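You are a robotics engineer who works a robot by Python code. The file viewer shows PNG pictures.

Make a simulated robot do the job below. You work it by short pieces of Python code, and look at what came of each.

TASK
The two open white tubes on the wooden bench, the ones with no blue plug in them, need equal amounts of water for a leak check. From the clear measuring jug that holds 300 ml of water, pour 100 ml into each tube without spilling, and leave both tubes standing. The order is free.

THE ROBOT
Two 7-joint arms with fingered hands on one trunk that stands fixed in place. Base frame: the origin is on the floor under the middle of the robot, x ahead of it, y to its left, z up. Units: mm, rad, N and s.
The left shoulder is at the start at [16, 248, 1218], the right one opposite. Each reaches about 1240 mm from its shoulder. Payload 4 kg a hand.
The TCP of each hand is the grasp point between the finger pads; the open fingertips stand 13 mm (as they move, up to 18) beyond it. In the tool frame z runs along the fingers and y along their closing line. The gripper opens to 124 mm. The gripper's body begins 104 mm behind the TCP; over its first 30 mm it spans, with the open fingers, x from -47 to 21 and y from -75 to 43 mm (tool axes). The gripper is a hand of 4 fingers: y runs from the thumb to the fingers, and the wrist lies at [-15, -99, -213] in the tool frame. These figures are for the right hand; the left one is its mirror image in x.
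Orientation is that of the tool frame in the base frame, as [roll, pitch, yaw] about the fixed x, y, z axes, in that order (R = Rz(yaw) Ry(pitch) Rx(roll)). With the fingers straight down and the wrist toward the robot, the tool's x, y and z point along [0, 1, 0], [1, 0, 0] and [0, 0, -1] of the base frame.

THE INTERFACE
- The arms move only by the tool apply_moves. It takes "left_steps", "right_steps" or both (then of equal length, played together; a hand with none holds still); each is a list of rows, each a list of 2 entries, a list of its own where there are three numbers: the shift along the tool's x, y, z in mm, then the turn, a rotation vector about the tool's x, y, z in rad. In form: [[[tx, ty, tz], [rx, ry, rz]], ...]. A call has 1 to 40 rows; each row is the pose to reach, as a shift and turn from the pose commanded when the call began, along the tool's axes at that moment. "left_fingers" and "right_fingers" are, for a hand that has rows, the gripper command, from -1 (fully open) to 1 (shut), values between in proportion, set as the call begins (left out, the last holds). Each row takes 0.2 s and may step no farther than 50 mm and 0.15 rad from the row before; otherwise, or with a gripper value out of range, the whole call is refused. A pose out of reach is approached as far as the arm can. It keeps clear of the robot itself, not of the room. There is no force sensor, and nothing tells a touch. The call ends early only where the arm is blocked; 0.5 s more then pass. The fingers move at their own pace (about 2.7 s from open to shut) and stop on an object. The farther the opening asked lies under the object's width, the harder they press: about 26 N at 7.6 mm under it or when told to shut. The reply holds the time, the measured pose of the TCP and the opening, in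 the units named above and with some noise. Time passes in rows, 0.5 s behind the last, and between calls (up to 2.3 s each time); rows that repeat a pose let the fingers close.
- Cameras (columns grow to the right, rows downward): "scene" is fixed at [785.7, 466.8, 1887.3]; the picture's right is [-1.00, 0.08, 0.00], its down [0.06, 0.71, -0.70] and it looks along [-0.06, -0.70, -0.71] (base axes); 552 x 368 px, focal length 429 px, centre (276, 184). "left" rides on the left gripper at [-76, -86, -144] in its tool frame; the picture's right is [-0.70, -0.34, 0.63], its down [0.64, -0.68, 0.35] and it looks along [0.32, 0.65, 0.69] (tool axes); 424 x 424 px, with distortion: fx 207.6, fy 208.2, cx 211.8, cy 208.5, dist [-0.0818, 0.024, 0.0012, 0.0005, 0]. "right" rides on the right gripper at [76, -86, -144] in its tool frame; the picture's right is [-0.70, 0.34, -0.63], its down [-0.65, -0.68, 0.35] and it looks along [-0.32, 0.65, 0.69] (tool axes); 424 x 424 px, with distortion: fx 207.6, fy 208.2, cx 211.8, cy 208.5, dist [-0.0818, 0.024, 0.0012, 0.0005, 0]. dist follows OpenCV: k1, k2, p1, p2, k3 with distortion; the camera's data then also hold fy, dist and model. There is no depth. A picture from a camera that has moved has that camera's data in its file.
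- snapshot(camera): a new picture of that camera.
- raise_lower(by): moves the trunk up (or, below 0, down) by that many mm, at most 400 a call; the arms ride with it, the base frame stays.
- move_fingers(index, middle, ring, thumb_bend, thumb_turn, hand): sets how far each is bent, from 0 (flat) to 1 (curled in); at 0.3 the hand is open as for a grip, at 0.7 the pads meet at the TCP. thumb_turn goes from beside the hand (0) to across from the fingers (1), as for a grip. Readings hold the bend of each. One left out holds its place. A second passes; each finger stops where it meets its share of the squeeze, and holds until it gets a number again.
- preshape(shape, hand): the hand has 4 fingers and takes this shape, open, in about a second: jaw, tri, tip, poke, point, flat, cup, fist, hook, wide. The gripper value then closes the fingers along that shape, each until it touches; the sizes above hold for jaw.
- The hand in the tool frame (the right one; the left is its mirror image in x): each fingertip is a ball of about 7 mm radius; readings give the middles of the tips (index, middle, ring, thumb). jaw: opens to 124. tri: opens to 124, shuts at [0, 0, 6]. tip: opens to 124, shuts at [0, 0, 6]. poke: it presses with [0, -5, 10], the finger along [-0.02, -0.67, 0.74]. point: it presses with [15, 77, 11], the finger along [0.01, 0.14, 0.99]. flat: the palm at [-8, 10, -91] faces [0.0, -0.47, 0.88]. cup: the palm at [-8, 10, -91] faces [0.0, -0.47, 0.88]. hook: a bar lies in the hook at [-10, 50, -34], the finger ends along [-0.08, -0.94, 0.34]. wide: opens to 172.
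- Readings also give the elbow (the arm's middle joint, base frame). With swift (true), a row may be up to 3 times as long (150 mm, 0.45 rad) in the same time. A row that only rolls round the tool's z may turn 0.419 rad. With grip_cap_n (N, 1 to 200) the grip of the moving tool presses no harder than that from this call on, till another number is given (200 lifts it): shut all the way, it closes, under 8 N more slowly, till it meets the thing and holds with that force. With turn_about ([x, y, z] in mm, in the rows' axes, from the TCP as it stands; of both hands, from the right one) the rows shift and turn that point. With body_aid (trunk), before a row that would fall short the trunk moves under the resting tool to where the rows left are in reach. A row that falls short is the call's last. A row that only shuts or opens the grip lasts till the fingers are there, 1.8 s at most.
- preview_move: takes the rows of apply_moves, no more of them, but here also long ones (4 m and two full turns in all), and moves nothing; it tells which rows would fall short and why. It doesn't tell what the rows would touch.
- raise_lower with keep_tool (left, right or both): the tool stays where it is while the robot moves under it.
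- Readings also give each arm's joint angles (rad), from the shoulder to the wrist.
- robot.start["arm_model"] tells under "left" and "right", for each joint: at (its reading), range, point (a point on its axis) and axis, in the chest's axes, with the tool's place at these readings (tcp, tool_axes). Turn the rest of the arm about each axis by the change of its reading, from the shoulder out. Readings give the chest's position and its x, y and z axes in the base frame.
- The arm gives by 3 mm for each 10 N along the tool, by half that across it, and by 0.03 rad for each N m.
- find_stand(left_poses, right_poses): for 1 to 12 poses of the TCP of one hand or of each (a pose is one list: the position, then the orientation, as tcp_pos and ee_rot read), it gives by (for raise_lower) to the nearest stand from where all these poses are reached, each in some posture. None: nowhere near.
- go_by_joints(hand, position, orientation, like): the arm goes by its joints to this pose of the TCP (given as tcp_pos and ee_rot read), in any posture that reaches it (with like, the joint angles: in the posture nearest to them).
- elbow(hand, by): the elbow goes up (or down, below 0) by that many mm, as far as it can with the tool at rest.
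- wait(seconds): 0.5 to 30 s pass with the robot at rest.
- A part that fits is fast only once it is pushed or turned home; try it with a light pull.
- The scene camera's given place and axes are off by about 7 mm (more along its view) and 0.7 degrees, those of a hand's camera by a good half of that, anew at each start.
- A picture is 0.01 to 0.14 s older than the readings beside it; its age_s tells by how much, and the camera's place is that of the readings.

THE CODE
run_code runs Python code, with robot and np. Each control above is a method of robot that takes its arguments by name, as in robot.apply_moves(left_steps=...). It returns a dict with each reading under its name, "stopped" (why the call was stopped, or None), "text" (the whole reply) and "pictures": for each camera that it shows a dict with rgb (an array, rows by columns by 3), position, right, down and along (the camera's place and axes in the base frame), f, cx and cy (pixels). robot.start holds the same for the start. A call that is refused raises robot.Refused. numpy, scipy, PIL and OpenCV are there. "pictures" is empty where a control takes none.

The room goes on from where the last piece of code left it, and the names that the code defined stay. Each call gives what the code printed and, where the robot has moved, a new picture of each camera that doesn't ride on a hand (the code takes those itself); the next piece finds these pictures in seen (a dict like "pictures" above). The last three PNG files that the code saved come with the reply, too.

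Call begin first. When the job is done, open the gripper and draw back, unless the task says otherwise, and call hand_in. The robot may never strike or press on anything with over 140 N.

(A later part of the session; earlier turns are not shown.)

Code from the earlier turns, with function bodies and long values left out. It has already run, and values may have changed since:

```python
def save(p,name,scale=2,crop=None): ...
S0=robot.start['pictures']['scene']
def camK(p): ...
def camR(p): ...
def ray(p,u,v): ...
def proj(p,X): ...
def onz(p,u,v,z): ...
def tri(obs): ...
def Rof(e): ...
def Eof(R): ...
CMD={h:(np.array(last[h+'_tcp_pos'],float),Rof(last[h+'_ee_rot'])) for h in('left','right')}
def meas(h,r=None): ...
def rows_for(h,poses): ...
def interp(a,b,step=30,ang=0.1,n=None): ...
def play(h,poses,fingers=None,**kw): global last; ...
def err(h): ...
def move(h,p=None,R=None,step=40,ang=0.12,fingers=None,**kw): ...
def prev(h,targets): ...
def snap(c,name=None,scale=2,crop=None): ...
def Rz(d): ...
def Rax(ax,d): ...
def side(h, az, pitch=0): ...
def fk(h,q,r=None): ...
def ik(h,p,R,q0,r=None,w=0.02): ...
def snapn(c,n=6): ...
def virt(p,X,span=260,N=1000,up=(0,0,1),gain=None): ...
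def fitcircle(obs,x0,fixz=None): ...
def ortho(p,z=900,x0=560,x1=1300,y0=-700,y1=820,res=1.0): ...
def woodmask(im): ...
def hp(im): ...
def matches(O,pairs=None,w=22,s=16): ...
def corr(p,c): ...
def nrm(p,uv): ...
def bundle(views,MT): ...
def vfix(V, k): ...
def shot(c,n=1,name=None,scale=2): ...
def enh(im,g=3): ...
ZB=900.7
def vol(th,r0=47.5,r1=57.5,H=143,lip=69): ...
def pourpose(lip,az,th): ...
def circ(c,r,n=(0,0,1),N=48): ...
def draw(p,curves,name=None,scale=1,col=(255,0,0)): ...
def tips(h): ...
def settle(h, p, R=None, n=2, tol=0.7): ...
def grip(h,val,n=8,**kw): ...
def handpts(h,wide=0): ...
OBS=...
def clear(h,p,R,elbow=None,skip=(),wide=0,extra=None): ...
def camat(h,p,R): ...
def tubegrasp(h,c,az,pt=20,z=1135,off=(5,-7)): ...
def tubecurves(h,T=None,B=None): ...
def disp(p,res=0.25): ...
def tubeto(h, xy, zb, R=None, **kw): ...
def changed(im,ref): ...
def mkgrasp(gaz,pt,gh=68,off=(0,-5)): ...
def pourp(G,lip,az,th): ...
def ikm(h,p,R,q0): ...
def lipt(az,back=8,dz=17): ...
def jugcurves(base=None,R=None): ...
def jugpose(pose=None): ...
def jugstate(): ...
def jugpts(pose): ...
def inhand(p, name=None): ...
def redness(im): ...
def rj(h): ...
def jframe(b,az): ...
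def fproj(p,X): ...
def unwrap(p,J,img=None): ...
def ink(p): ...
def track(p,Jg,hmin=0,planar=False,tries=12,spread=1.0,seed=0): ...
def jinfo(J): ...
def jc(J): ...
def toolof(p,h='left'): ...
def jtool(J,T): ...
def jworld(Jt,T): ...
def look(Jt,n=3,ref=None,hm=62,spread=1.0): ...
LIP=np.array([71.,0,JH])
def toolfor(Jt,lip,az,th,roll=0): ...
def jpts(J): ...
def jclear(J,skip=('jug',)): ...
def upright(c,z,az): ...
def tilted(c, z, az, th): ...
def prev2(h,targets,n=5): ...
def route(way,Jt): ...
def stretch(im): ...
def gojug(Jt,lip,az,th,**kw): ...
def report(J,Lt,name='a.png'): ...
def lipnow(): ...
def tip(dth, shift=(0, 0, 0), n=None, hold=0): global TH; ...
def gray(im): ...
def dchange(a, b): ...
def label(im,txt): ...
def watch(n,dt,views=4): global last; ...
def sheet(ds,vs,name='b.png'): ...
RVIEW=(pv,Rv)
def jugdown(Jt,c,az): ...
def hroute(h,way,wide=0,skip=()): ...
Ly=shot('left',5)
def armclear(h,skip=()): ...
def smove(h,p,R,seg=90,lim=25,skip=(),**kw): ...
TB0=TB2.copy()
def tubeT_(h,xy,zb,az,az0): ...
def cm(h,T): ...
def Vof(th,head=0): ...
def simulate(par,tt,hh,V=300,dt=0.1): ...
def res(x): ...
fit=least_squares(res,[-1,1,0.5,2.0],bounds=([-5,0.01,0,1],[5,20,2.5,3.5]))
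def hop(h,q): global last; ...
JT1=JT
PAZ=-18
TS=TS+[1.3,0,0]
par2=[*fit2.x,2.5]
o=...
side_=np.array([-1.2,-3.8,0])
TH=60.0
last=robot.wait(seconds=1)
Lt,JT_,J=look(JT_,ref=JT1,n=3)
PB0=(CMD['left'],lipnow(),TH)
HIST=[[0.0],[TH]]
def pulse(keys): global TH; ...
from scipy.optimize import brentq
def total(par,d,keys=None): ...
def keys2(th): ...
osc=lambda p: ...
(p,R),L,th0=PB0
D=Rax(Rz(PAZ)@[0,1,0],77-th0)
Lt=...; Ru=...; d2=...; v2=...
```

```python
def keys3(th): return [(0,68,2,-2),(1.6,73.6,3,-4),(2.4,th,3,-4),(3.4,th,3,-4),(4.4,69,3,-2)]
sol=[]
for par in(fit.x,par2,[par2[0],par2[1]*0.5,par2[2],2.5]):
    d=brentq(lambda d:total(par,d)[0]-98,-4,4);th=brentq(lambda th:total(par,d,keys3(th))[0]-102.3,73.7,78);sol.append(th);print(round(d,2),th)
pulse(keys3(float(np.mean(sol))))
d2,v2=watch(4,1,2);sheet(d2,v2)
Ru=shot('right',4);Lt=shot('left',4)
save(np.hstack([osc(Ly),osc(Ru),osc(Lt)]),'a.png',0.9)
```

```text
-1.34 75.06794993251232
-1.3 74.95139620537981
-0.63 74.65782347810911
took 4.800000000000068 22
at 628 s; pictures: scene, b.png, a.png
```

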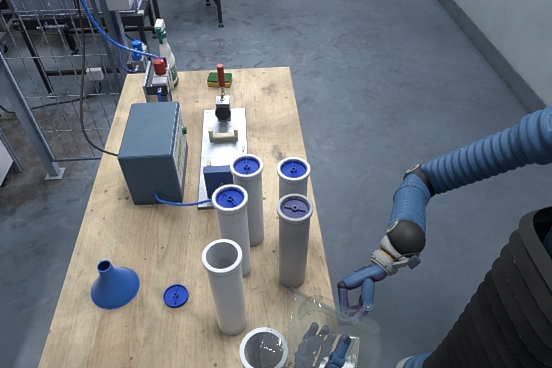

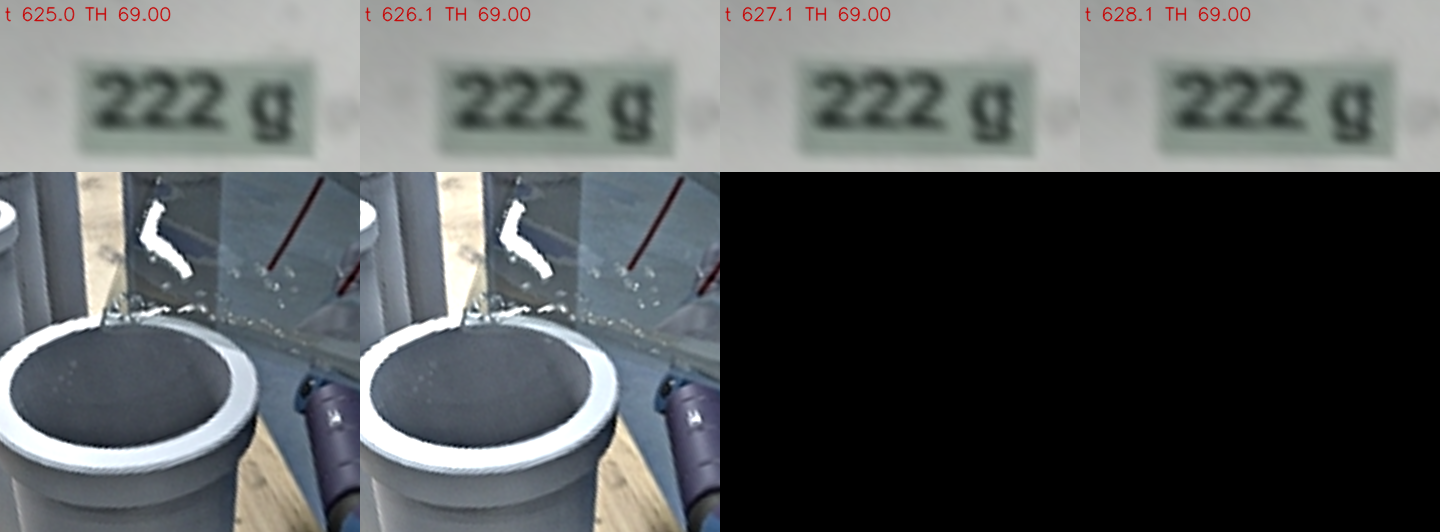

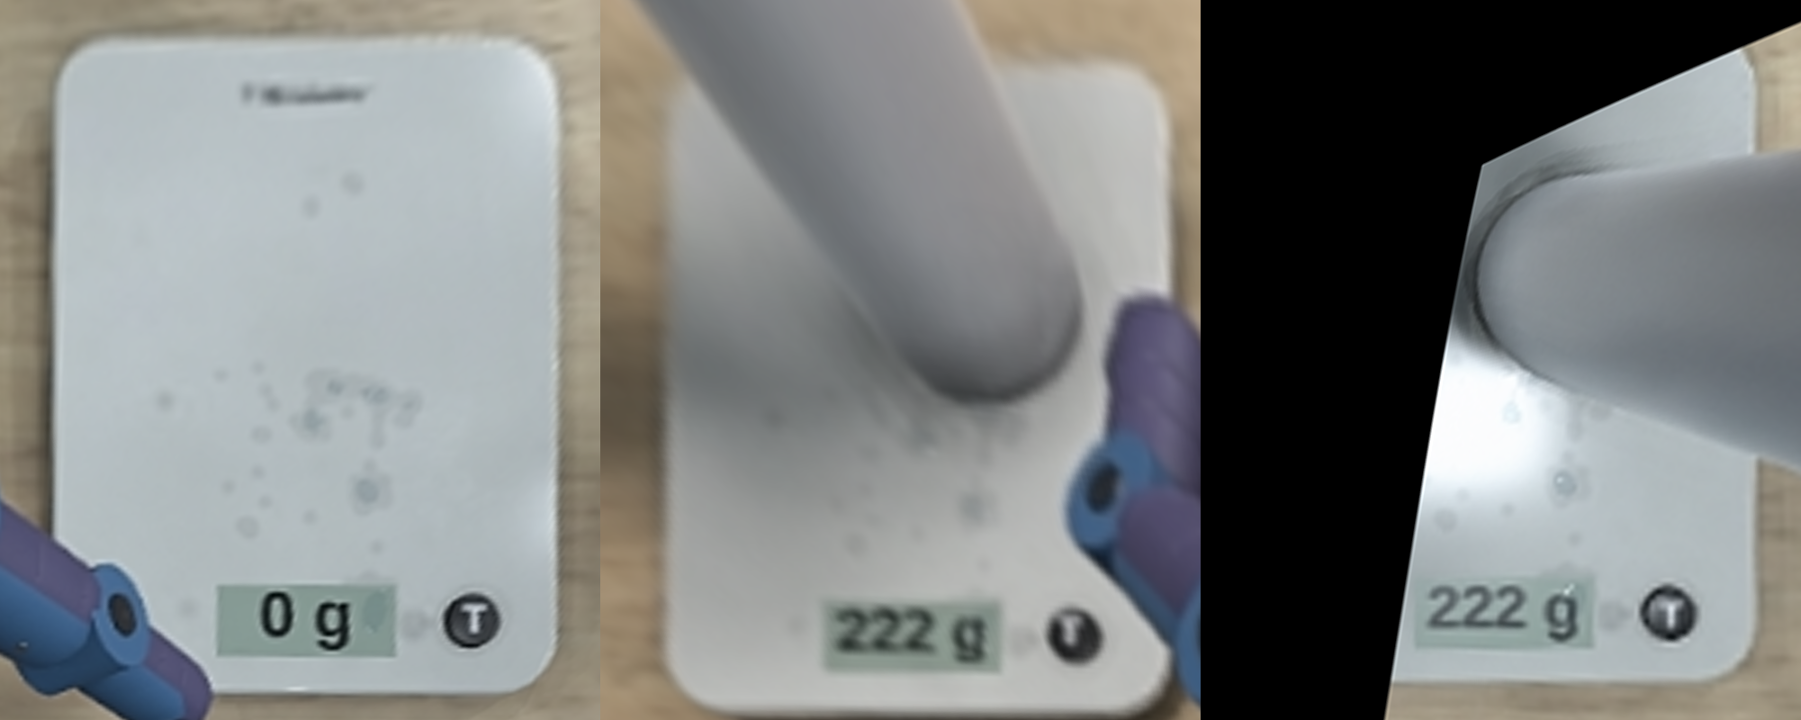

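```python
Lt,JT_,J=look(JT_,ref=JT1,n=3,spread=1.5);JT=JT_
gojug(JT,lipt(PAZ,4,28)+side_,PAZ,62,step=6,ang=0.03)
gojug(JT,lipt(PAZ,25,42)+side_,PAZ,52,step=10,ang=0.04)
gojug(JT,lipt(PAZ,58,58),PAZ,40,step=12,ang=0.04)
dB=disp(shot('right',3))
move('right',[550,20,1040],RVIEW[1],step=25);move('right',[530,-100,1150],RVIEW[1]);move('right',[520,-250,1300],side('right',90,40))
way=[tilted([622,203],1290,PAZ,30),tilted([628,122],1280,30,27),tilted([650,60],1200,65,22),tilted([680,42],1050,80,5),upright([705,22],945,88)]
c=route(way,JT)
if prev2('left',way,7) and c>15:
    for w in way: move('left',*w,step=20,ang=0.06)
Lt,JT_,J=look(JT_,ref=JT1,n=3,spread=1.5)
draw(virt(Lt,J[0]+J[1][:,2]*75,span=230,gain=1.5,N=700),jc(J),'a.png');save(dB,'d.png',1)
```

```text
score 0.55 slip mm [0.9 0.4 0.1] deg [-1.3  2.4 -0. ] | world {'base': [636.0, 219.6, 1236.2], 'lip': [788.7, 169.8, 1224.9], 'tilt': 68.3, 'roll': 1.8, 'az': -18.2}
left at [672.9, 195.8, 1269.9] err [-1.526  2.569  2.102] [0.108 0.246 0.27 ] q [0.904, 0.81, -0.656, 1.614, 2.468, -1.374, 1.494] elbow [321.9, 608.8, 1089.5] w 108.0
left at [649.9, 203.2, 1264.4] err [-0.326  2.106  1.903] [0.268 0.107 0.156] q [0.848, 0.827, -0.606, 1.667, 2.461, -1.347, 1.333] elbow [306.4, 616.7, 1078.9] w 108.0
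left at [617.6, 216.7, 1256.3] err [-1.666  1.356  1.544] [ 0.174 -0.198  0.106] q [0.761, 0.845, -0.52, 1.728, 2.454, -1.333, 1.14] elbow [278.6, 624.5, 1062.5] w 108.0
right at [548.7, 20.0, 1041.2] err [-1.3  0.   1.2] [-0.144 -0.33   0.047] q [0.424, 0.597, -0.71, 2.386, -2.798, 1.115, -1.435] elbow [219.3, -522.7, 910.8] w 0.1
right at [526.3, -101.2, 1150.8] err [-3.7 -1.2  0.8] [-0.2   -0.319  0.047] q [0.487, 0.88, -0.461, 2.519, -2.416, 1.119, -1.412] elbow [198.4, -638.8, 1010.7] w 0.1
right at [517.5, -250.2, 1302.0] err [-2.5 -0.2  2. ] [ 0.022 -0.39   0.292] q [0.651, 1.23, -0.185, 2.34, -1.578, 1.082, -1.89] elbow [150.2, -736.7, 1177.6] w 0.1
hand {'S': 52, 'scale': 45, 'P2': 50, 'bench': 53} jug {'S': 57, 'P2': 24, 'scale': 27, 'A': 60}
every row is in reach
left at [607.7, 195.7, 1296.9] err [-2.484  0.749  0.668] [-0.007  0.071 -0.06 ] q [0.798, 0.806, -0.489, 1.759, 2.436, -1.295, 1.061] elbow [298.3, 613.5, 1064.3] w 107.6
left at [624.9, 109.9, 1287.1] err [-0.903  2.223  1.334] [ 0.214 -0.04  -0.131] q [0.791, 1.03, -0.717, 2.234, 1.154, -0.405, 2.227] elbow [233.9, 681.8, 1116.7] w 107.7
left at [654.8, 48.9, 1206.4] err [-1.418  2.317  1.446] [ 0.118  0.089 -0.095] q [0.422, 0.464, -0.532, 2.346, -0.038, -1.025, 2.569] elbow [230.6, 463.5, 881.6] w 107.7
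left at [686.1, 30.5, 1052.4] err [-3.2    0.867  0.45 ] [ 0.252 -0.16  -0.063] q [0.246, 0.347, -0.635, 2.149, -0.641, -0.934, 2.564] elbow [163.2, 403.7, 824.8] w 107.7
left at [713.5, 12.0, 1011.4] err [-2.426  1.082  0.378] [ 0.066 -0.078  0.081] q [0.243, 0.243, -0.667, 2.025, -0.862, -0.991, 2.581] elbow [159.2, 350.4, 810.9] w 107.6
score 0.61 slip mm [ 1.  -0.5  1.4] deg [-1.   3.2 -0.3] | world {'base': [701.2, 22.0, 946.9], 'lip': [705.7, 91.5, 1092.1], 'tilt': -0.1, 'roll': 0.7, 'az': 87.9}
at 654 s; pictures: scene, a.png, d.png
```

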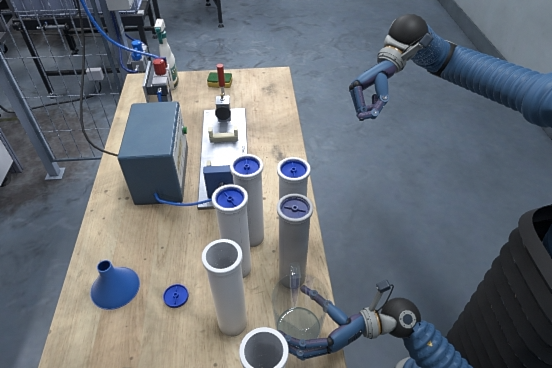

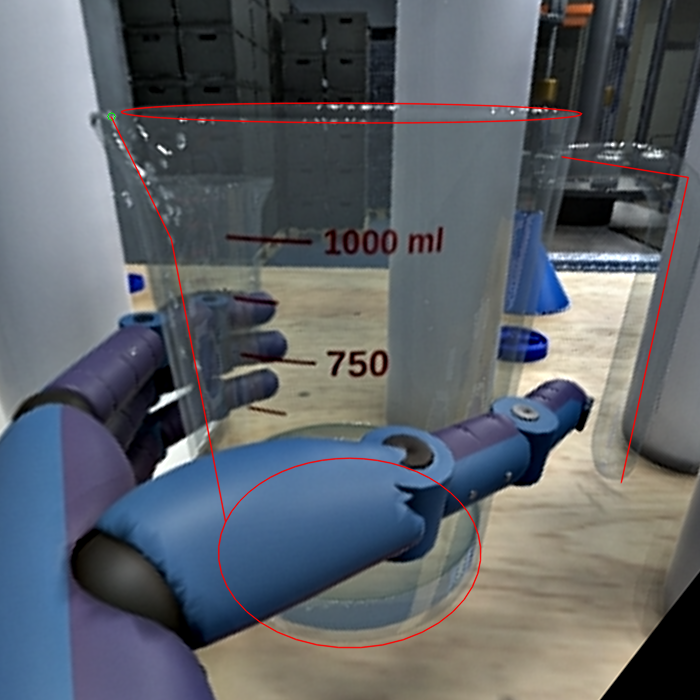

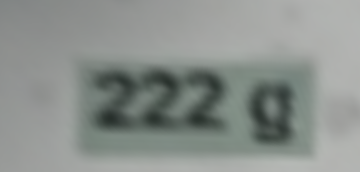

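```python
JT=JT_
T=toolfor(JT,np.r_[713,7,ZB]+Rz(88)@LIP,88,0);print('pitch',np.degrees(-np.arcsin(T[1][2,2])),T[0],clear('left',*T,skip=('jug',)))
T=(T[0],Rax(T[1][:,1],2.0)@T[1]);print('pitch',np.degrees(-np.arcsin(T[1][2,2])),clear('left',*T,skip=('jug',)),jclear(jworld(JT,T)))
e=err('left')[0]
move('left',T[0]-e+[0,0,12],T[1],step=10);settle('left',T[0]+[0,0,7],T[1],n=1)
p,Jn,J=look(JT,n=2)
move('left',CMD['left'][0]-[0,0,J[0][2]-ZB],step=3)
p,Jn,J=look(Jn,n=2)
```

```text
pitch -1.1204791661928515 [723.342  -2.547 966.96 ] {'scale': 0, 'P2': 31, 'S': 63, 'bench': 9}
pitch 0.8794811072223996 {'scale': 2, 'P2': 31, 'S': 63, 'bench': 14} {'A': 45, 'scale': 22, 'P2': 9}
left at [725.0, -1.2, 978.9] err [-0.768  2.429  0.318] [ 0.416 -0.005 -0.112] q [0.241, 0.222, -0.681, 1.955, -0.904, -0.967, 2.611] elbow [161.9, 339.7, 811.6] w 107.6
left settled [722.8, -2.6, 974.6] [2.993, 1.553, 2.453]
score 0.60 slip mm [-1.  -0.2  0.3] deg [ 0.4 -0.7  0.7] | world {'base': [710.0, 6.6, 910.4], 'lip': [714.9, 73.4, 1056.8], 'tilt': -1.2, 'roll': 0.8, 'az': 87.5}
left at [721.7, -4.0, 965.9] err [-2.409  0.977  1.912] [ 0.31  -0.037 -0.165] q [0.229, 0.22, -0.684, 1.937, -0.929, -0.953, 2.644] elbow [151.3, 337.6, 808.0] w 108.7
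score 0.59 slip mm [-0.   0.2 -0. ] deg [-0.2 -0.5 -0.5] | world {'base': [710.2, 7.0, 902.5], 'lip': [714.2, 75.8, 1048.0], 'tilt': -0.4, 'roll': 0.5, 'az': 87.7}
at 657 s; pictures: scene
```

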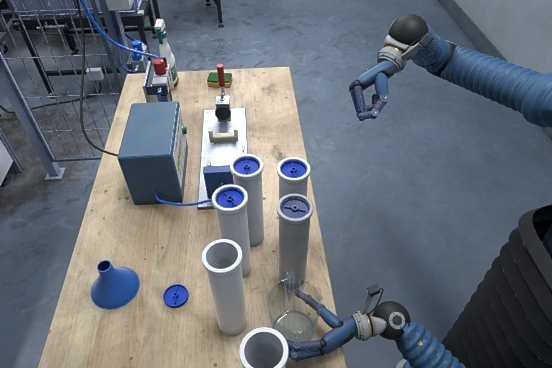

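```python
move('left',CMD['left'][0]-[0,0,1.5],step=3);p,Jn,J=look(Jn,n=2)
grip('left',-0.45,4);grip('left',-0.58,4)
p,R=CMD['left'];f=R[:,2].copy();f[2]=0;f/=np.linalg.norm(f)
move('left',p-45*f+[0,0,6],step=10)
move('left',p-125*f+[0,0,14],side('left',-32,8),step=20)
Lv2=shot('left',6)
JB,s=track(Lv2,jframe([711,7,ZB],87.5),0,True);print(jinfo(JB),s)
JX=JB[0].copy();OBS['jug']=(JX[:2],62,1046)
draw(virt(Lv2,JB[0]+[0,0,75],span=260,gain=1.5,N=800),jc(JB),'b.png')
way=[(np.array([600,90,1120.]),side('left',-45,18)),(np.array([590,280,1200.]),side('left',-65,28)),(np.array([600,430,1170.]),side('left',-80,35))]
m=hroute('left',way,wide=8)
if prev2('left',way,8) and min(m.values())>15:
    for w in way: move('left',*w)
last=robot.preshape(shape='jaw',hand='right');grip('right',-1,5)
pS2,RS2=tubegrasp('right',TS,60,pt=25,z=1154);pre=(pS2-100*RS2[:,2]+[0,0,10],RS2)
pB2,RB2=tubegrasp('right',TB0,72,pt=25)
wayS=[(np.array([600,-80,1340.]),side('right',70,35)),(pre[0]+[0,0,80],RS2),pre]
back=[(pS2,RS2),(pS2+[0,0,170],RS2),(pB2+[10,350,190],side('right',66,25)),(pB2+[10,0,190],RB2),(pB2,RB2),(pB2-90*RB2[:,2]+[0,0,15],RB2)]
hroute('right',wayS+back,skip=('S',));prev2('right',wayS+back,4)
```

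```text
left at [721.9, -3.5, 965.9] err [-2.209  1.477  3.412] [ 0.31  -0.037 -0.165] q [0.229, 0.22, -0.684, 1.936, -0.929, -0.951, 2.646] elbow [151.3, 337.6, 808.0] w 108.3
score 0.58 slip mm [-0.6 -0.   0.1] deg [ 0.  -0.6 -0.1] | world {'base': [712.5, 7.0, 901.7], 'lip': [715.5, 76.7, 1046.8], 'tilt': -0.1, 'roll': -0.0, 'az': 87.5}
left width 124.6 [0.3, 0.3, 0.3, 0.31, 0.98] [[-7.8, 69.8, 4.3], [10.1, 69.1, 5.1], [26.0, 69.8, -0.4], [0.0, -70.4, 1.5]] [723.4, -2.9, 962.6]
left width 136.2 [0.27, 0.27, 0.27, 0.37, 0.98] [[-7.4, 75.2, 1.0], [9.7, 74.6, 2.5], [25.8, 76.0, -3.3], [0.1, -75.0, -2.2]] [723.3, -3.2, 962.7]
left at [684.8, 20.5, 969.2] err [-0.624  2.489  0.712] [ 0.298  0.141 -0.221] q [0.166, 0.271, -0.675, 2.035, -0.922, -0.969, 2.628] elbow [120.4, 364.3, 804.5] w 136.2
left at [615.7, 62.3, 977.8] err [-0.949  3.423  1.312] [ 0.303 -0.187  0.004] q [0.084, 0.384, -0.665, 2.238, -0.77, -1.082, 2.463] elbow [79.6, 423.4, 815.2] w 136.2
{'base': array([714.9,   6. , 900.7]), 'lip': array([ 717.8,   75.9, 1045.7]), 'tilt': np.float64(-0.0), 'roll': np.float64(0.0), 'az': np.float64(87.7)} 0.5637275
left route clearance {'jug': 55, 'scale': 22, 'bench': 42}
every row is in reach
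left at [600.6, 90.6, 1120.3] err [0.6 0.6 0.3] [0.438 0.016 0.205] q [0.353, 0.559, -0.574, 2.475, -0.122, -1.34, 2.119] elbow [193.9, 505.7, 888.5] w 136.2
left at [588.7, 282.5, 1202.6] err [-1.3  2.5  2.6] [0.016 0.114 0.327] q [0.262, 1.264, -0.143, 2.391, 0.878, -0.813, 1.857] elbow [88.0, 743.3, 1154.0] w 136.2
left at [598.4, 430.6, 1171.2] err [-1.6  0.6  1.2] [0.026 0.158 0.052] q [-0.19, 1.346, 0.321, 2.075, 1.73, -0.723, 0.841] elbow [24.9, 757.6, 1191.0] w 136.2
right width 117.0 [0.3, 0.3, 0.3, 0.22, 0.98] [[8.1, 69.0, 4.9], [-9.5, 68.5, 5.2], [-25.2, 69.2, -0.3], [0.9, -69.1, 1.2]] [518.6, -250.0, 1301.0]
right route clearance {'A': 49, 'P1': 54, 'P3': 50, 'box0a': 54}
every row is in reach
at 676 s; pictures: scene, b.png
```

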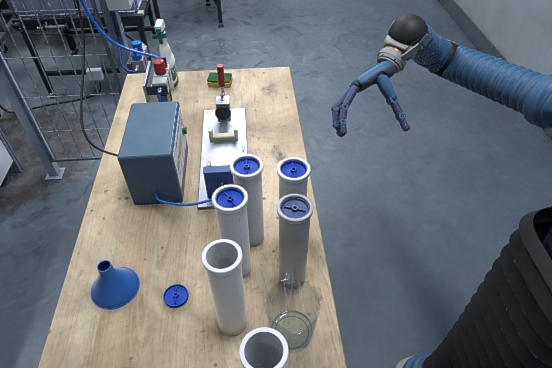

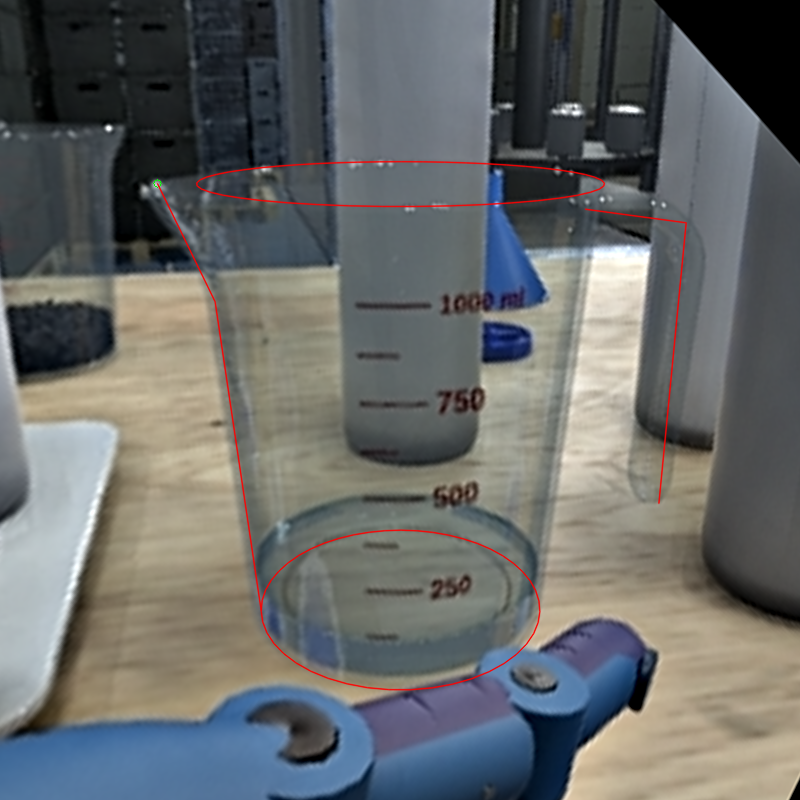

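```python
last=robot.elbow(hand='right',by=110);print(last['right_elbow'],last['right_joint angles'],err('right'),last['stopped'])
pB2,RB2=tubegrasp('right',TB0,78,pt=25)
back=[(pS2,RS2),(pS2+[0,0,170],RS2),(pB2+[10,350,190],side('right',68,25)),(pB2+[10,0,190],RB2),(pB2,RB2),(pB2-90*RB2[:,2]+[0,0,15],RB2)]
hroute('right',wayS+back,skip=('S',))
if prev2('right',wayS+back,4):
    for w in wayS: smove('right',*w,seg=100,step=35)
Rc=shot('right',3);Sc=shot('scene',3)
Va,Vb=[virt(p,TS,span=140,N=600) for p in(Rc,Sc)]
save(np.hstack([draw(v,[circ(TS,31.5),circ(TS,40)]) for v in(Va,Vb)]),'b.png',1)
prev2('right',back,6)
```

```text
[101.2, -763.3, 1286.1] [1.136, 1.449, -0.792, 2.337, -1.485, 0.822, -1.909] (array([-1.5, -0.3,  1. ]), array([-0.036, -0.39 ,  0.234])) None
right route clearance {'A': 49, 'P1': 58, 'P3': 54, 'box0a': 55}
every row is in reach
right [597.5, -80.5, 1341.7] q [1.333, 0.922, -0.908, 2.349, -2.187, 1.292, -1.096] elbow [344.5, -644.4, 1244.7] {} 117.0
right [736.4, 104.6, 1289.1] q [1.269, 0.478, -1.087, 2.047, -2.735, 1.333, -0.836] elbow [470.2, -460.3, 1175.5] {} 117.0
right [736.4, 104.3, 1207.7] q [1.166, 0.499, -1.143, 2.054, -2.859, 1.264, -0.796] elbow [448.3, -467.0, 1132.6] {'A': 50, 'S': 50} 117.0
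every row is in reach
at 694 s; pictures: scene, b.png
```

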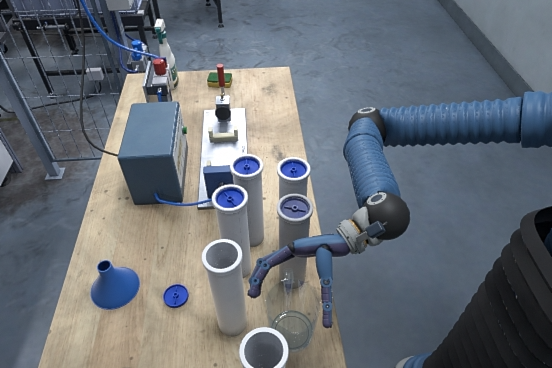

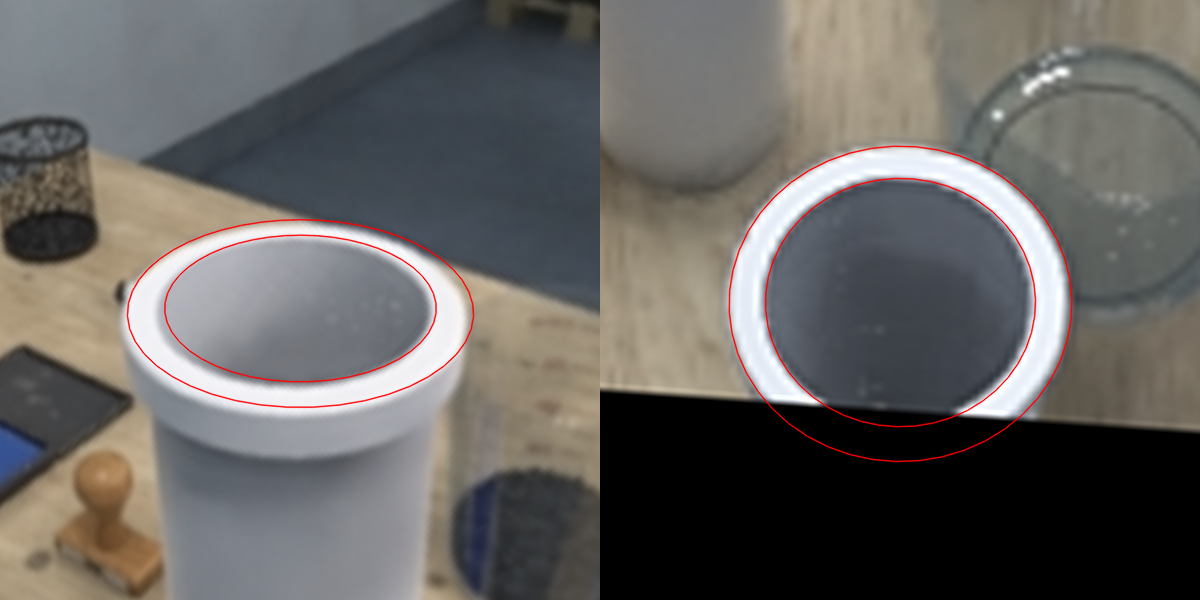

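```python
last=robot.elbow(hand='right',by=170);print(last['right_elbow'],last['right_joint angles'],err('right'),last['stopped'],armclear('right'))
smove('right',pS2-err('right')[0],RS2,seg=55,step=15,skip=('S',));settle('right',pS2,RS2)
grip('right',-0.55,4);grip('right',1,12,grip_cap_n=22)
pm,Rm=meas('right');GB=(pm,Rm)
tubeT=Rm.T@(np.r_[TS[:2],1206]-pm);tubeB=Rm.T@(np.r_[TS[:2],920]-pm)
Rb=shot('right',2);ca=tubecurves('right')[0]
move('right',CMD['right'][0]+[0,0,30],step=8)
Rc=shot('right',2);Lc=shot('left',3);cb,T,B=tubecurves('right');print(T,B)
save(np.hstack([draw(Rc,cb,scale=2),draw(virt(Lc,(T+B)/2,span=400,N=848),cb)]),'a.png',1);save(disp(Lc),'d.png',1)
```

```text
[466.4, -497.6, 1296.1] [1.55, 0.571, -1.588, 2.054, -2.805, 1.148, -0.415] (array([-2.575, -1.621, -0.062]), array([-0.164, -0.118,  0.225])) None {'A': 50, 'S': 50}
right [783.8, 184.5, 1161.9] q [1.581, 0.387, -1.723, 1.845, -2.871, 1.082, -0.286] elbow [503.4, -413.9, 1309.5] {'P2': 69} 117.0
right settled [784.0, 182.4, 1153.6] [3.14, -1.132, 1.051]
right width 96.6 [0.39, 0.39, 0.39, 0.39, 0.99] [[7.9, 54.9, 4.7], [-9.1, 54.4, 4.4], [-24.9, 55.8, 0.3], [0.0, -55.6, 4.0]] [783.9, 182.9, 1153.8]
right width 81.9 [0.46, 0.45, 0.45, 0.43, 1.0] [[8.1, 44.6, 4.4], [-8.3, 46.4, 4.9], [-25.0, 47.1, -0.3], [-0.9, -46.5, 6.7]] [783.8, 182.8, 1153.9]
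right at [784.1, 184.6, 1185.5] err [-3.745  0.35   3.038] [-0.135  0.151  0.548] q [1.761, 0.36, -1.89, 1.854, -2.805, 1.035, -0.133] elbow [503.2, -399.9, 1398.8] w 81.5
[ 785.192  176.662 1237.584] [784.344 177.142 951.585]
at 711 s; pictures: scene, a.png, d.png
```

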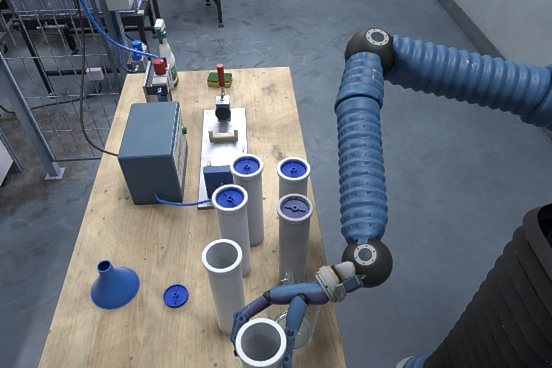

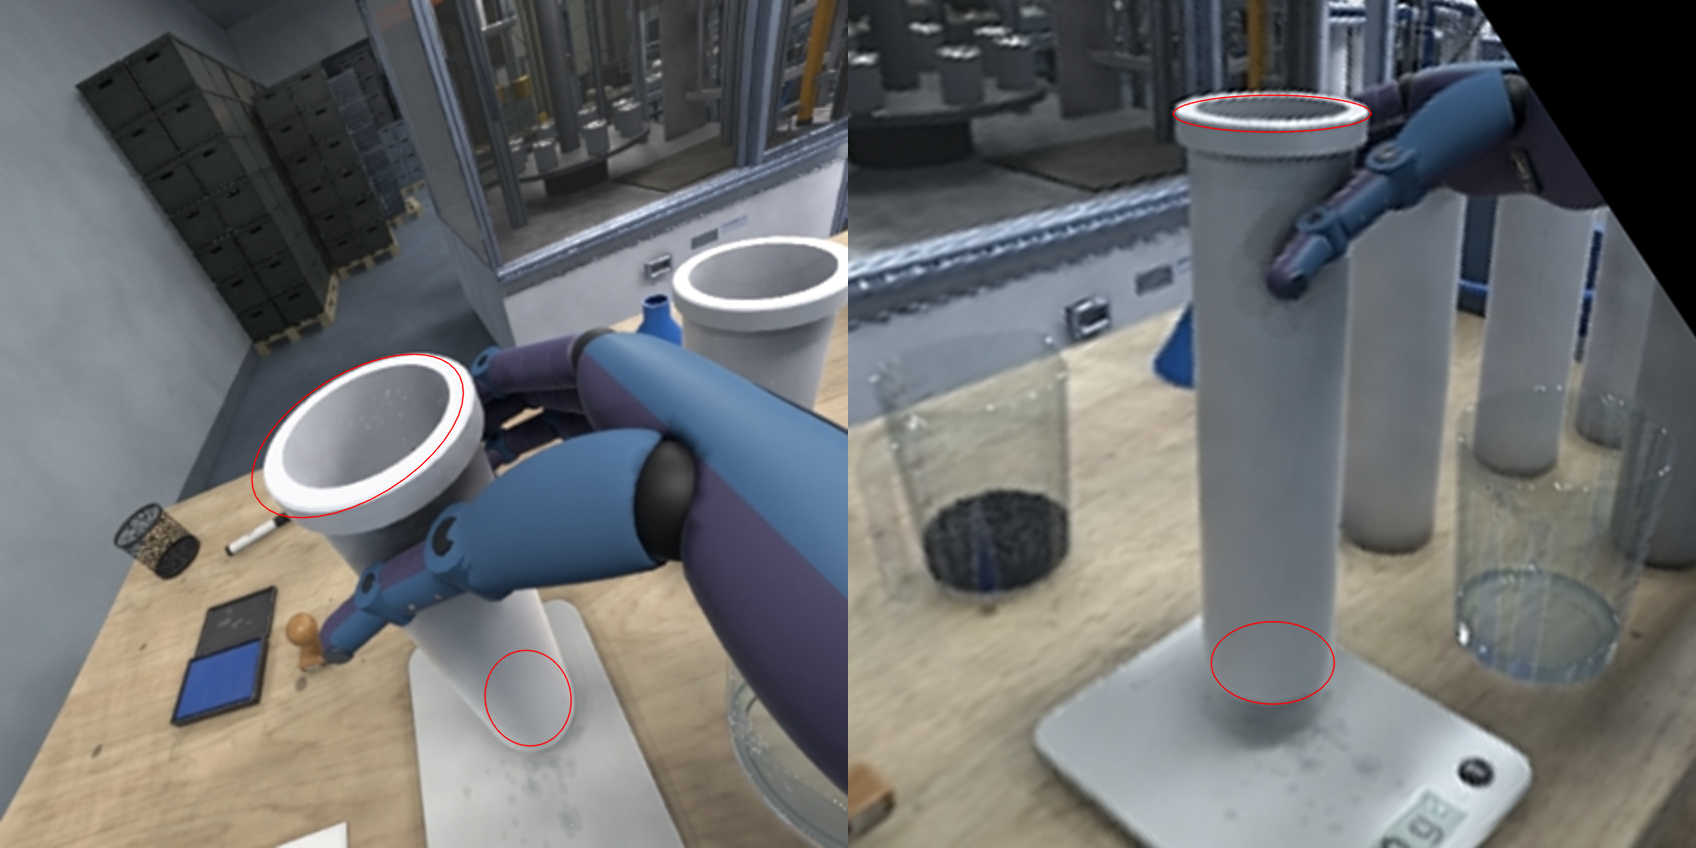

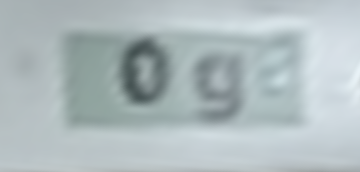

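```python
del OBS['S']
way=[tubeT_('right',[790,176],1095,60,60),tubeT_('right',[988,75],1100,68,60),tubeT_('right',[986,-287],1100,78,60),tubeT_('right',[979,-289],925,78,60)]
if prev2('right',way,8):
    smove('right',*cm('right',way[0]),lim=35,step=20)
    smove('right',*cm('right',way[1]),lim=40,step=20)
    smove('right',*cm('right',way[2]),lim=40,step=20)
    smove('right',*cm('right',way[3]),seg=50,lim=25,step=18)
    move('right',*cm('right',tubeT_('right',[979,-289],909,78,60)),step=8)
Rc=shot('right',2);Sc=shot('scene',3);cb,T,B=tubecurves('right');print(T,B)
save(np.hstack([draw(Rc,cb,scale=2),draw(virt(Sc,(T+B)/2,span=400,N=848),cb)]),'a.png',1)
```

```text
every row is in reach
right [789.2, 182.6, 1328.5] q [1.937, 0.372, -1.824, 1.833, -2.553, 1.005, -0.262] elbow [474.0, -402.1, 1488.8] {} 81.3
right [986.3, 83.1, 1332.7] q [1.93, 0.379, -1.967, 1.344, -2.26, 0.403, -0.681] elbow [480.3, -406.3, 1480.5] {} 81.2
right [984.4, -279.8, 1334.4] q [2.183, 0.627, -2.559, 1.227, -2.581, -0.405, -0.284] elbow [382.0, -534.7, 1544.3] {} 81.1
right [975.3, -281.4, 1158.4] q [1.885, 0.735, -2.321, 1.258, -2.534, -0.312, -0.593] elbow [400.7, -576.8, 1417.2] {'P1': 60, 'P3': 60} 81.3
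right at [977.5, -282.3, 1143.6] err [-0.215 -0.502  2.138] [ 0.219 -0.274  0.158] q [1.85, 0.74, -2.293, 1.251, -2.524, -0.304, -0.618] elbow [404.5, -576.8, 1408.9] w 81.6
[ 980.574 -289.933 1195.65 ] [ 981.679 -287.532  909.662]
at 735 s; pictures: scene, a.png
```

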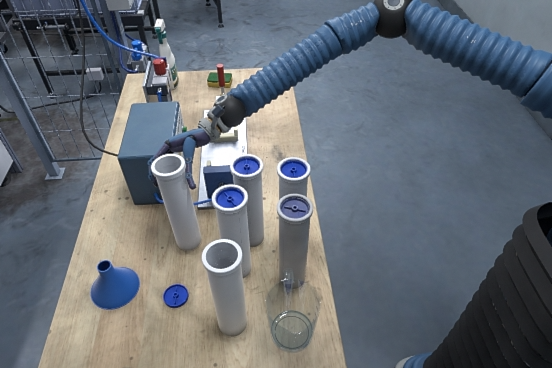

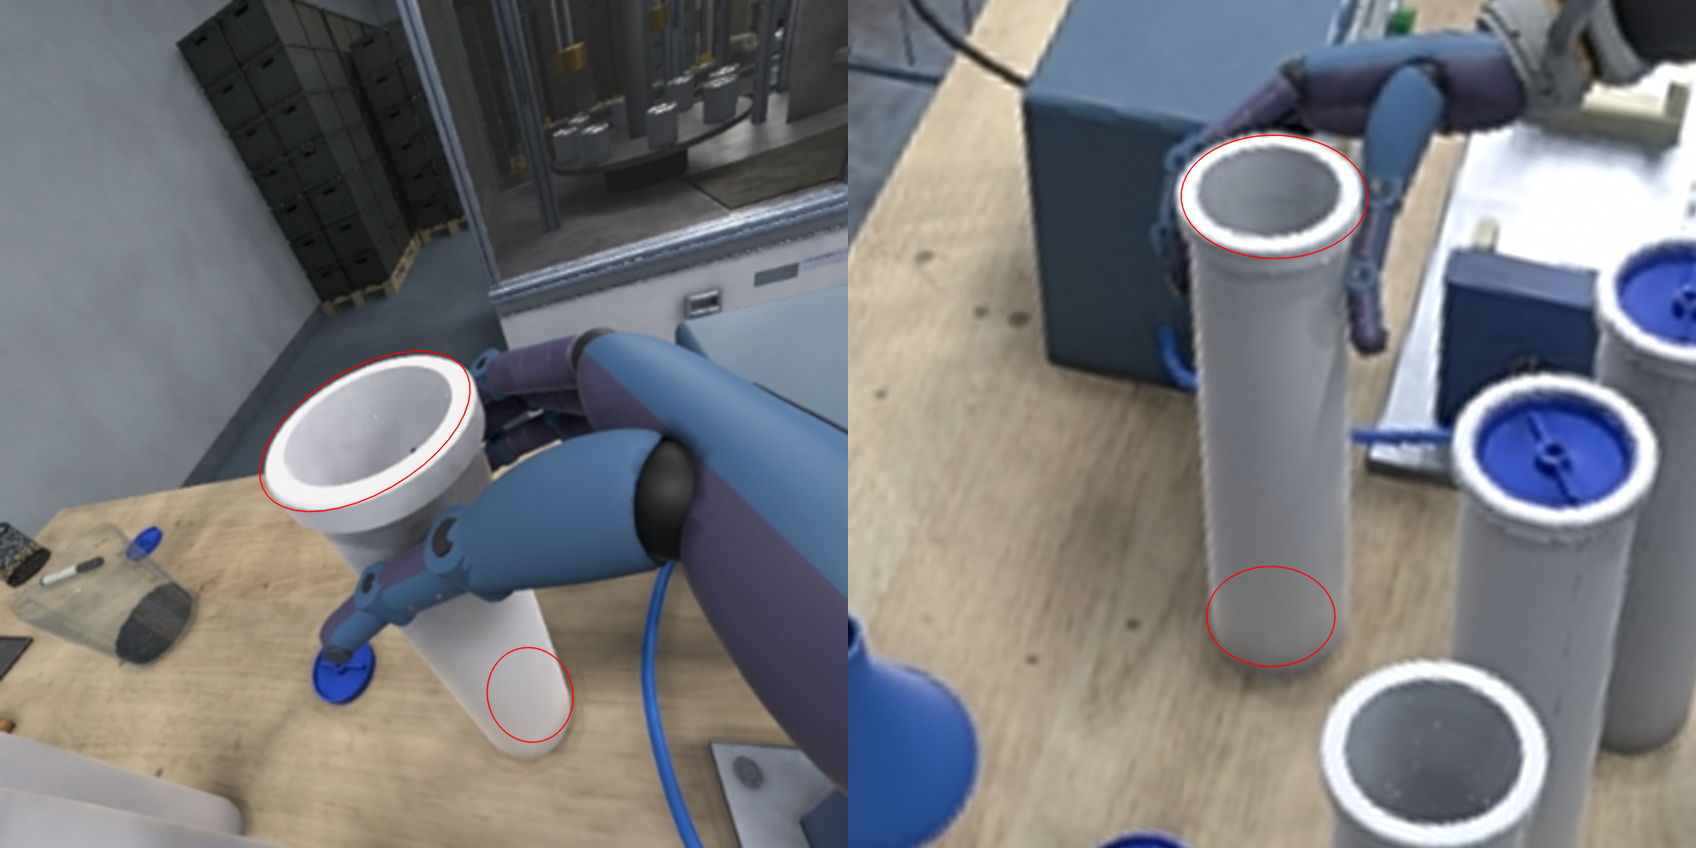

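```python
move('right',CMD['right'][0]-[0,2,9.3],step=3);print(tubecurves('right')[1:])
grip('right',-0.5,4);grip('right',-1,5)
p,R=CMD['right']
smove('right',p-95*R[:,2]+[0,0,10],R,seg=100,step=18)
Re=shot('right',3);Se=shot('scene',3)
save(np.hstack([draw(virt(q_,TB0,span=200,N=600),[circ(TB0,31.5),circ(TB0,40)]) for q_ in(Re,Se)]),'b.png',1)
OBS['B']=(TB0[:2],45,1187)
way=[(CMD['right'][0]+[-20,-20,110],R),(np.array([700,-400,1380.]),side('right',75,30))]
hroute('right',way)
if prev2('right',way,10):
    for w in way: smove('right',*w,seg=120,step=35)
```

```text
right at [976.7, -283.4, 1137.3] err [-1.015  0.398  5.138] [ 0.126 -0.157  0.251] q [1.838, 0.74, -2.29, 1.241, -2.524, -0.312, -0.623] elbow [406.6, -577.9, 1400.6] w 81.5
(array([ 979.892, -290.944, 1189.356]), array([ 980.411, -289.006,  903.363]))
right width 92.4 [0.4, 0.4, 0.4, 0.4, 0.99] [[9.2, 53.6, 4.8], [-9.6, 53.8, 4.5], [-24.9, 54.2, 0.9], [0.2, -53.5, 4.0]] [975.8, -283.9, 1135.1]
right width 121.6 [0.3, 0.3, 0.3, 0.31, 0.98] [[8.3, 68.5, 5.2], [-8.1, 69.2, 4.7], [-24.9, 69.9, -0.3], [0.0, -68.8, 1.5]] [975.9, -283.9, 1135.0]
right [958.0, -368.5, 1184.2] q [1.974, 0.799, -2.438, 1.232, -2.574, -0.433, -0.524] elbow [370.7, -604.6, 1441.5] {'P3': 67, 'box0a': 60} 121.6
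right route clearance {'P3': 68, 'box0a': 61, 'B': 46}
right hand would fall short: row 14, 15, 16, 17, 18, 19, 20 (row 14: joint 3, 5 at its end (1 is at the shoulder); short by 33.0 mm and 0.017 rad; another posture of the arm reaches the last pose; with body_aid the robot looks for a place from which the rows are in reach)
at 742 s; pictures: scene, b.png
```

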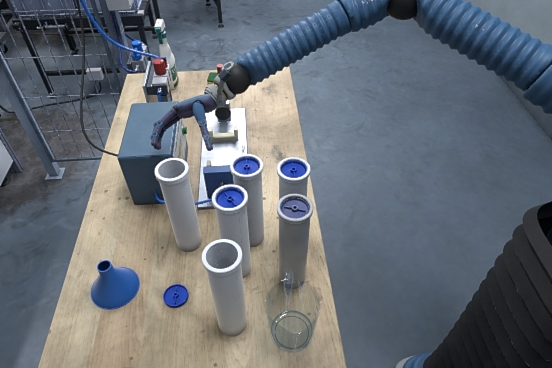

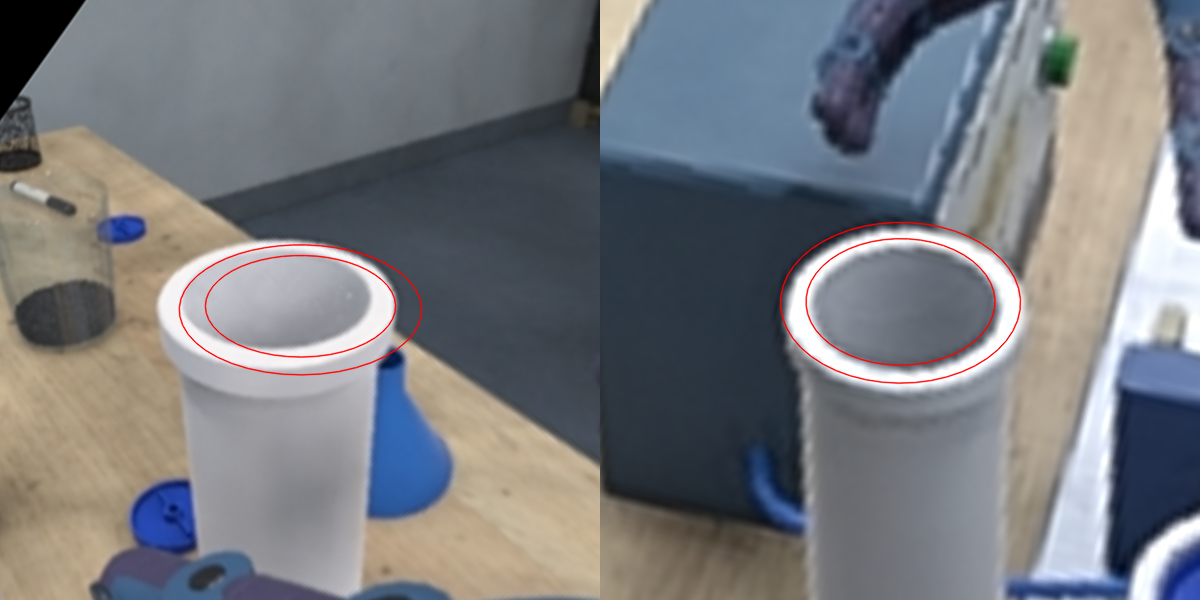

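```python
smove('right',*way[0],seg=120,step=30)
for tgt in((np.array([740,-420,1380.]),side('right',60,55)),(np.array([760,-420,1380.]),side('right',45,30)),(np.array([800,-420,1400.]),side('right',70,55)),(np.array([860,-420,1420.]),R)):
    if prev2('right',[tgt],12):
        smove('right',*tgt,seg=120,step=35);break
tgt=(np.array([580,-380,1400.]),CMD['right'][1])
if prev2('right',[tgt],12): smove('right',*tgt,seg=120,step=35)
if prev2('left',[(np.array([560,450,1260.]),side('left',-78,35))],8): move('left',[560,450,1260],side('left',-78,35))
Sf=shot('scene',8);Lf=shot('left',6)
save(np.hstack([S0['rgb'],Sf['rgb']]),'a.png',1.7)
save(Lf,'b.png',2.5)
print(last['left_grip_width'],last['right_grip_width'])
```

```text
right [938.6, -386.2, 1293.9] q [2.19, 0.796, -2.574, 1.274, -2.655, -0.478, -0.342] elbow [336.2, -604.1, 1512.5] {} 121.6
right hand would fall short: row 3, 4, 5, 6, 7, 8, 9, 10, 11, 12 (row 3: joint 3, 5 at its end (1 is at the shoulder); short by 10.0 mm and 0.035 rad; another posture of the arm reaches the last pose; with body_aid the robot looks for a place from which the rows are in reach)
right hand would fall short: row 4, 5, 6, 7, 8, 9, 10, 11, 12 (row 4: joint 3, 5 at its end (1 is at the shoulder); short by 12.0 mm and 0.035 rad; another posture of the arm reaches the last pose; with body_aid the robot looks for a place from which the rows are in reach)
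right hand would fall short: row 3, 4, 5, 6, 7, 8, 9, 10, 11, 12 (row 3: joint 3, 5 at its end (1 is at the shoulder); short by 6.0 mm and 0.017 rad; another posture of the arm reaches the last pose; with body_aid the robot looks for a place from which the rows are in reach)
right hand would fall short: row 7, 8, 9, 10, 11, 12 (row 7: joint 3, 5 at its end (1 is at the shoulder); short by 20.0 mm and 0.017 rad; another posture of the arm reaches the last pose; with body_aid the robot looks for a place from which the rows are in reach)
right hand would fall short: row 4, 5, 6, 7, 8, 9, 10, 11, 12 (row 4: joint 3, 5 at its end (1 is at the shoulder); short by 20.0 mm and 0.017 rad; another posture of the arm reaches the last pose; with body_aid the robot looks for a place from which the rows are in reach)
every row is in reach
left at [559.1, 453.5, 1259.4] err [-0.9  3.5 -0.6] [-0.056 -0.032  0.014] q [-0.246, 1.253, 0.597, 2.131, 1.703, -0.939, 0.935] elbow [7.4, 749.8, 1172.0] w 136.2
136.2 121.6
at 745 s; pictures: scene, a.png, b.png
```

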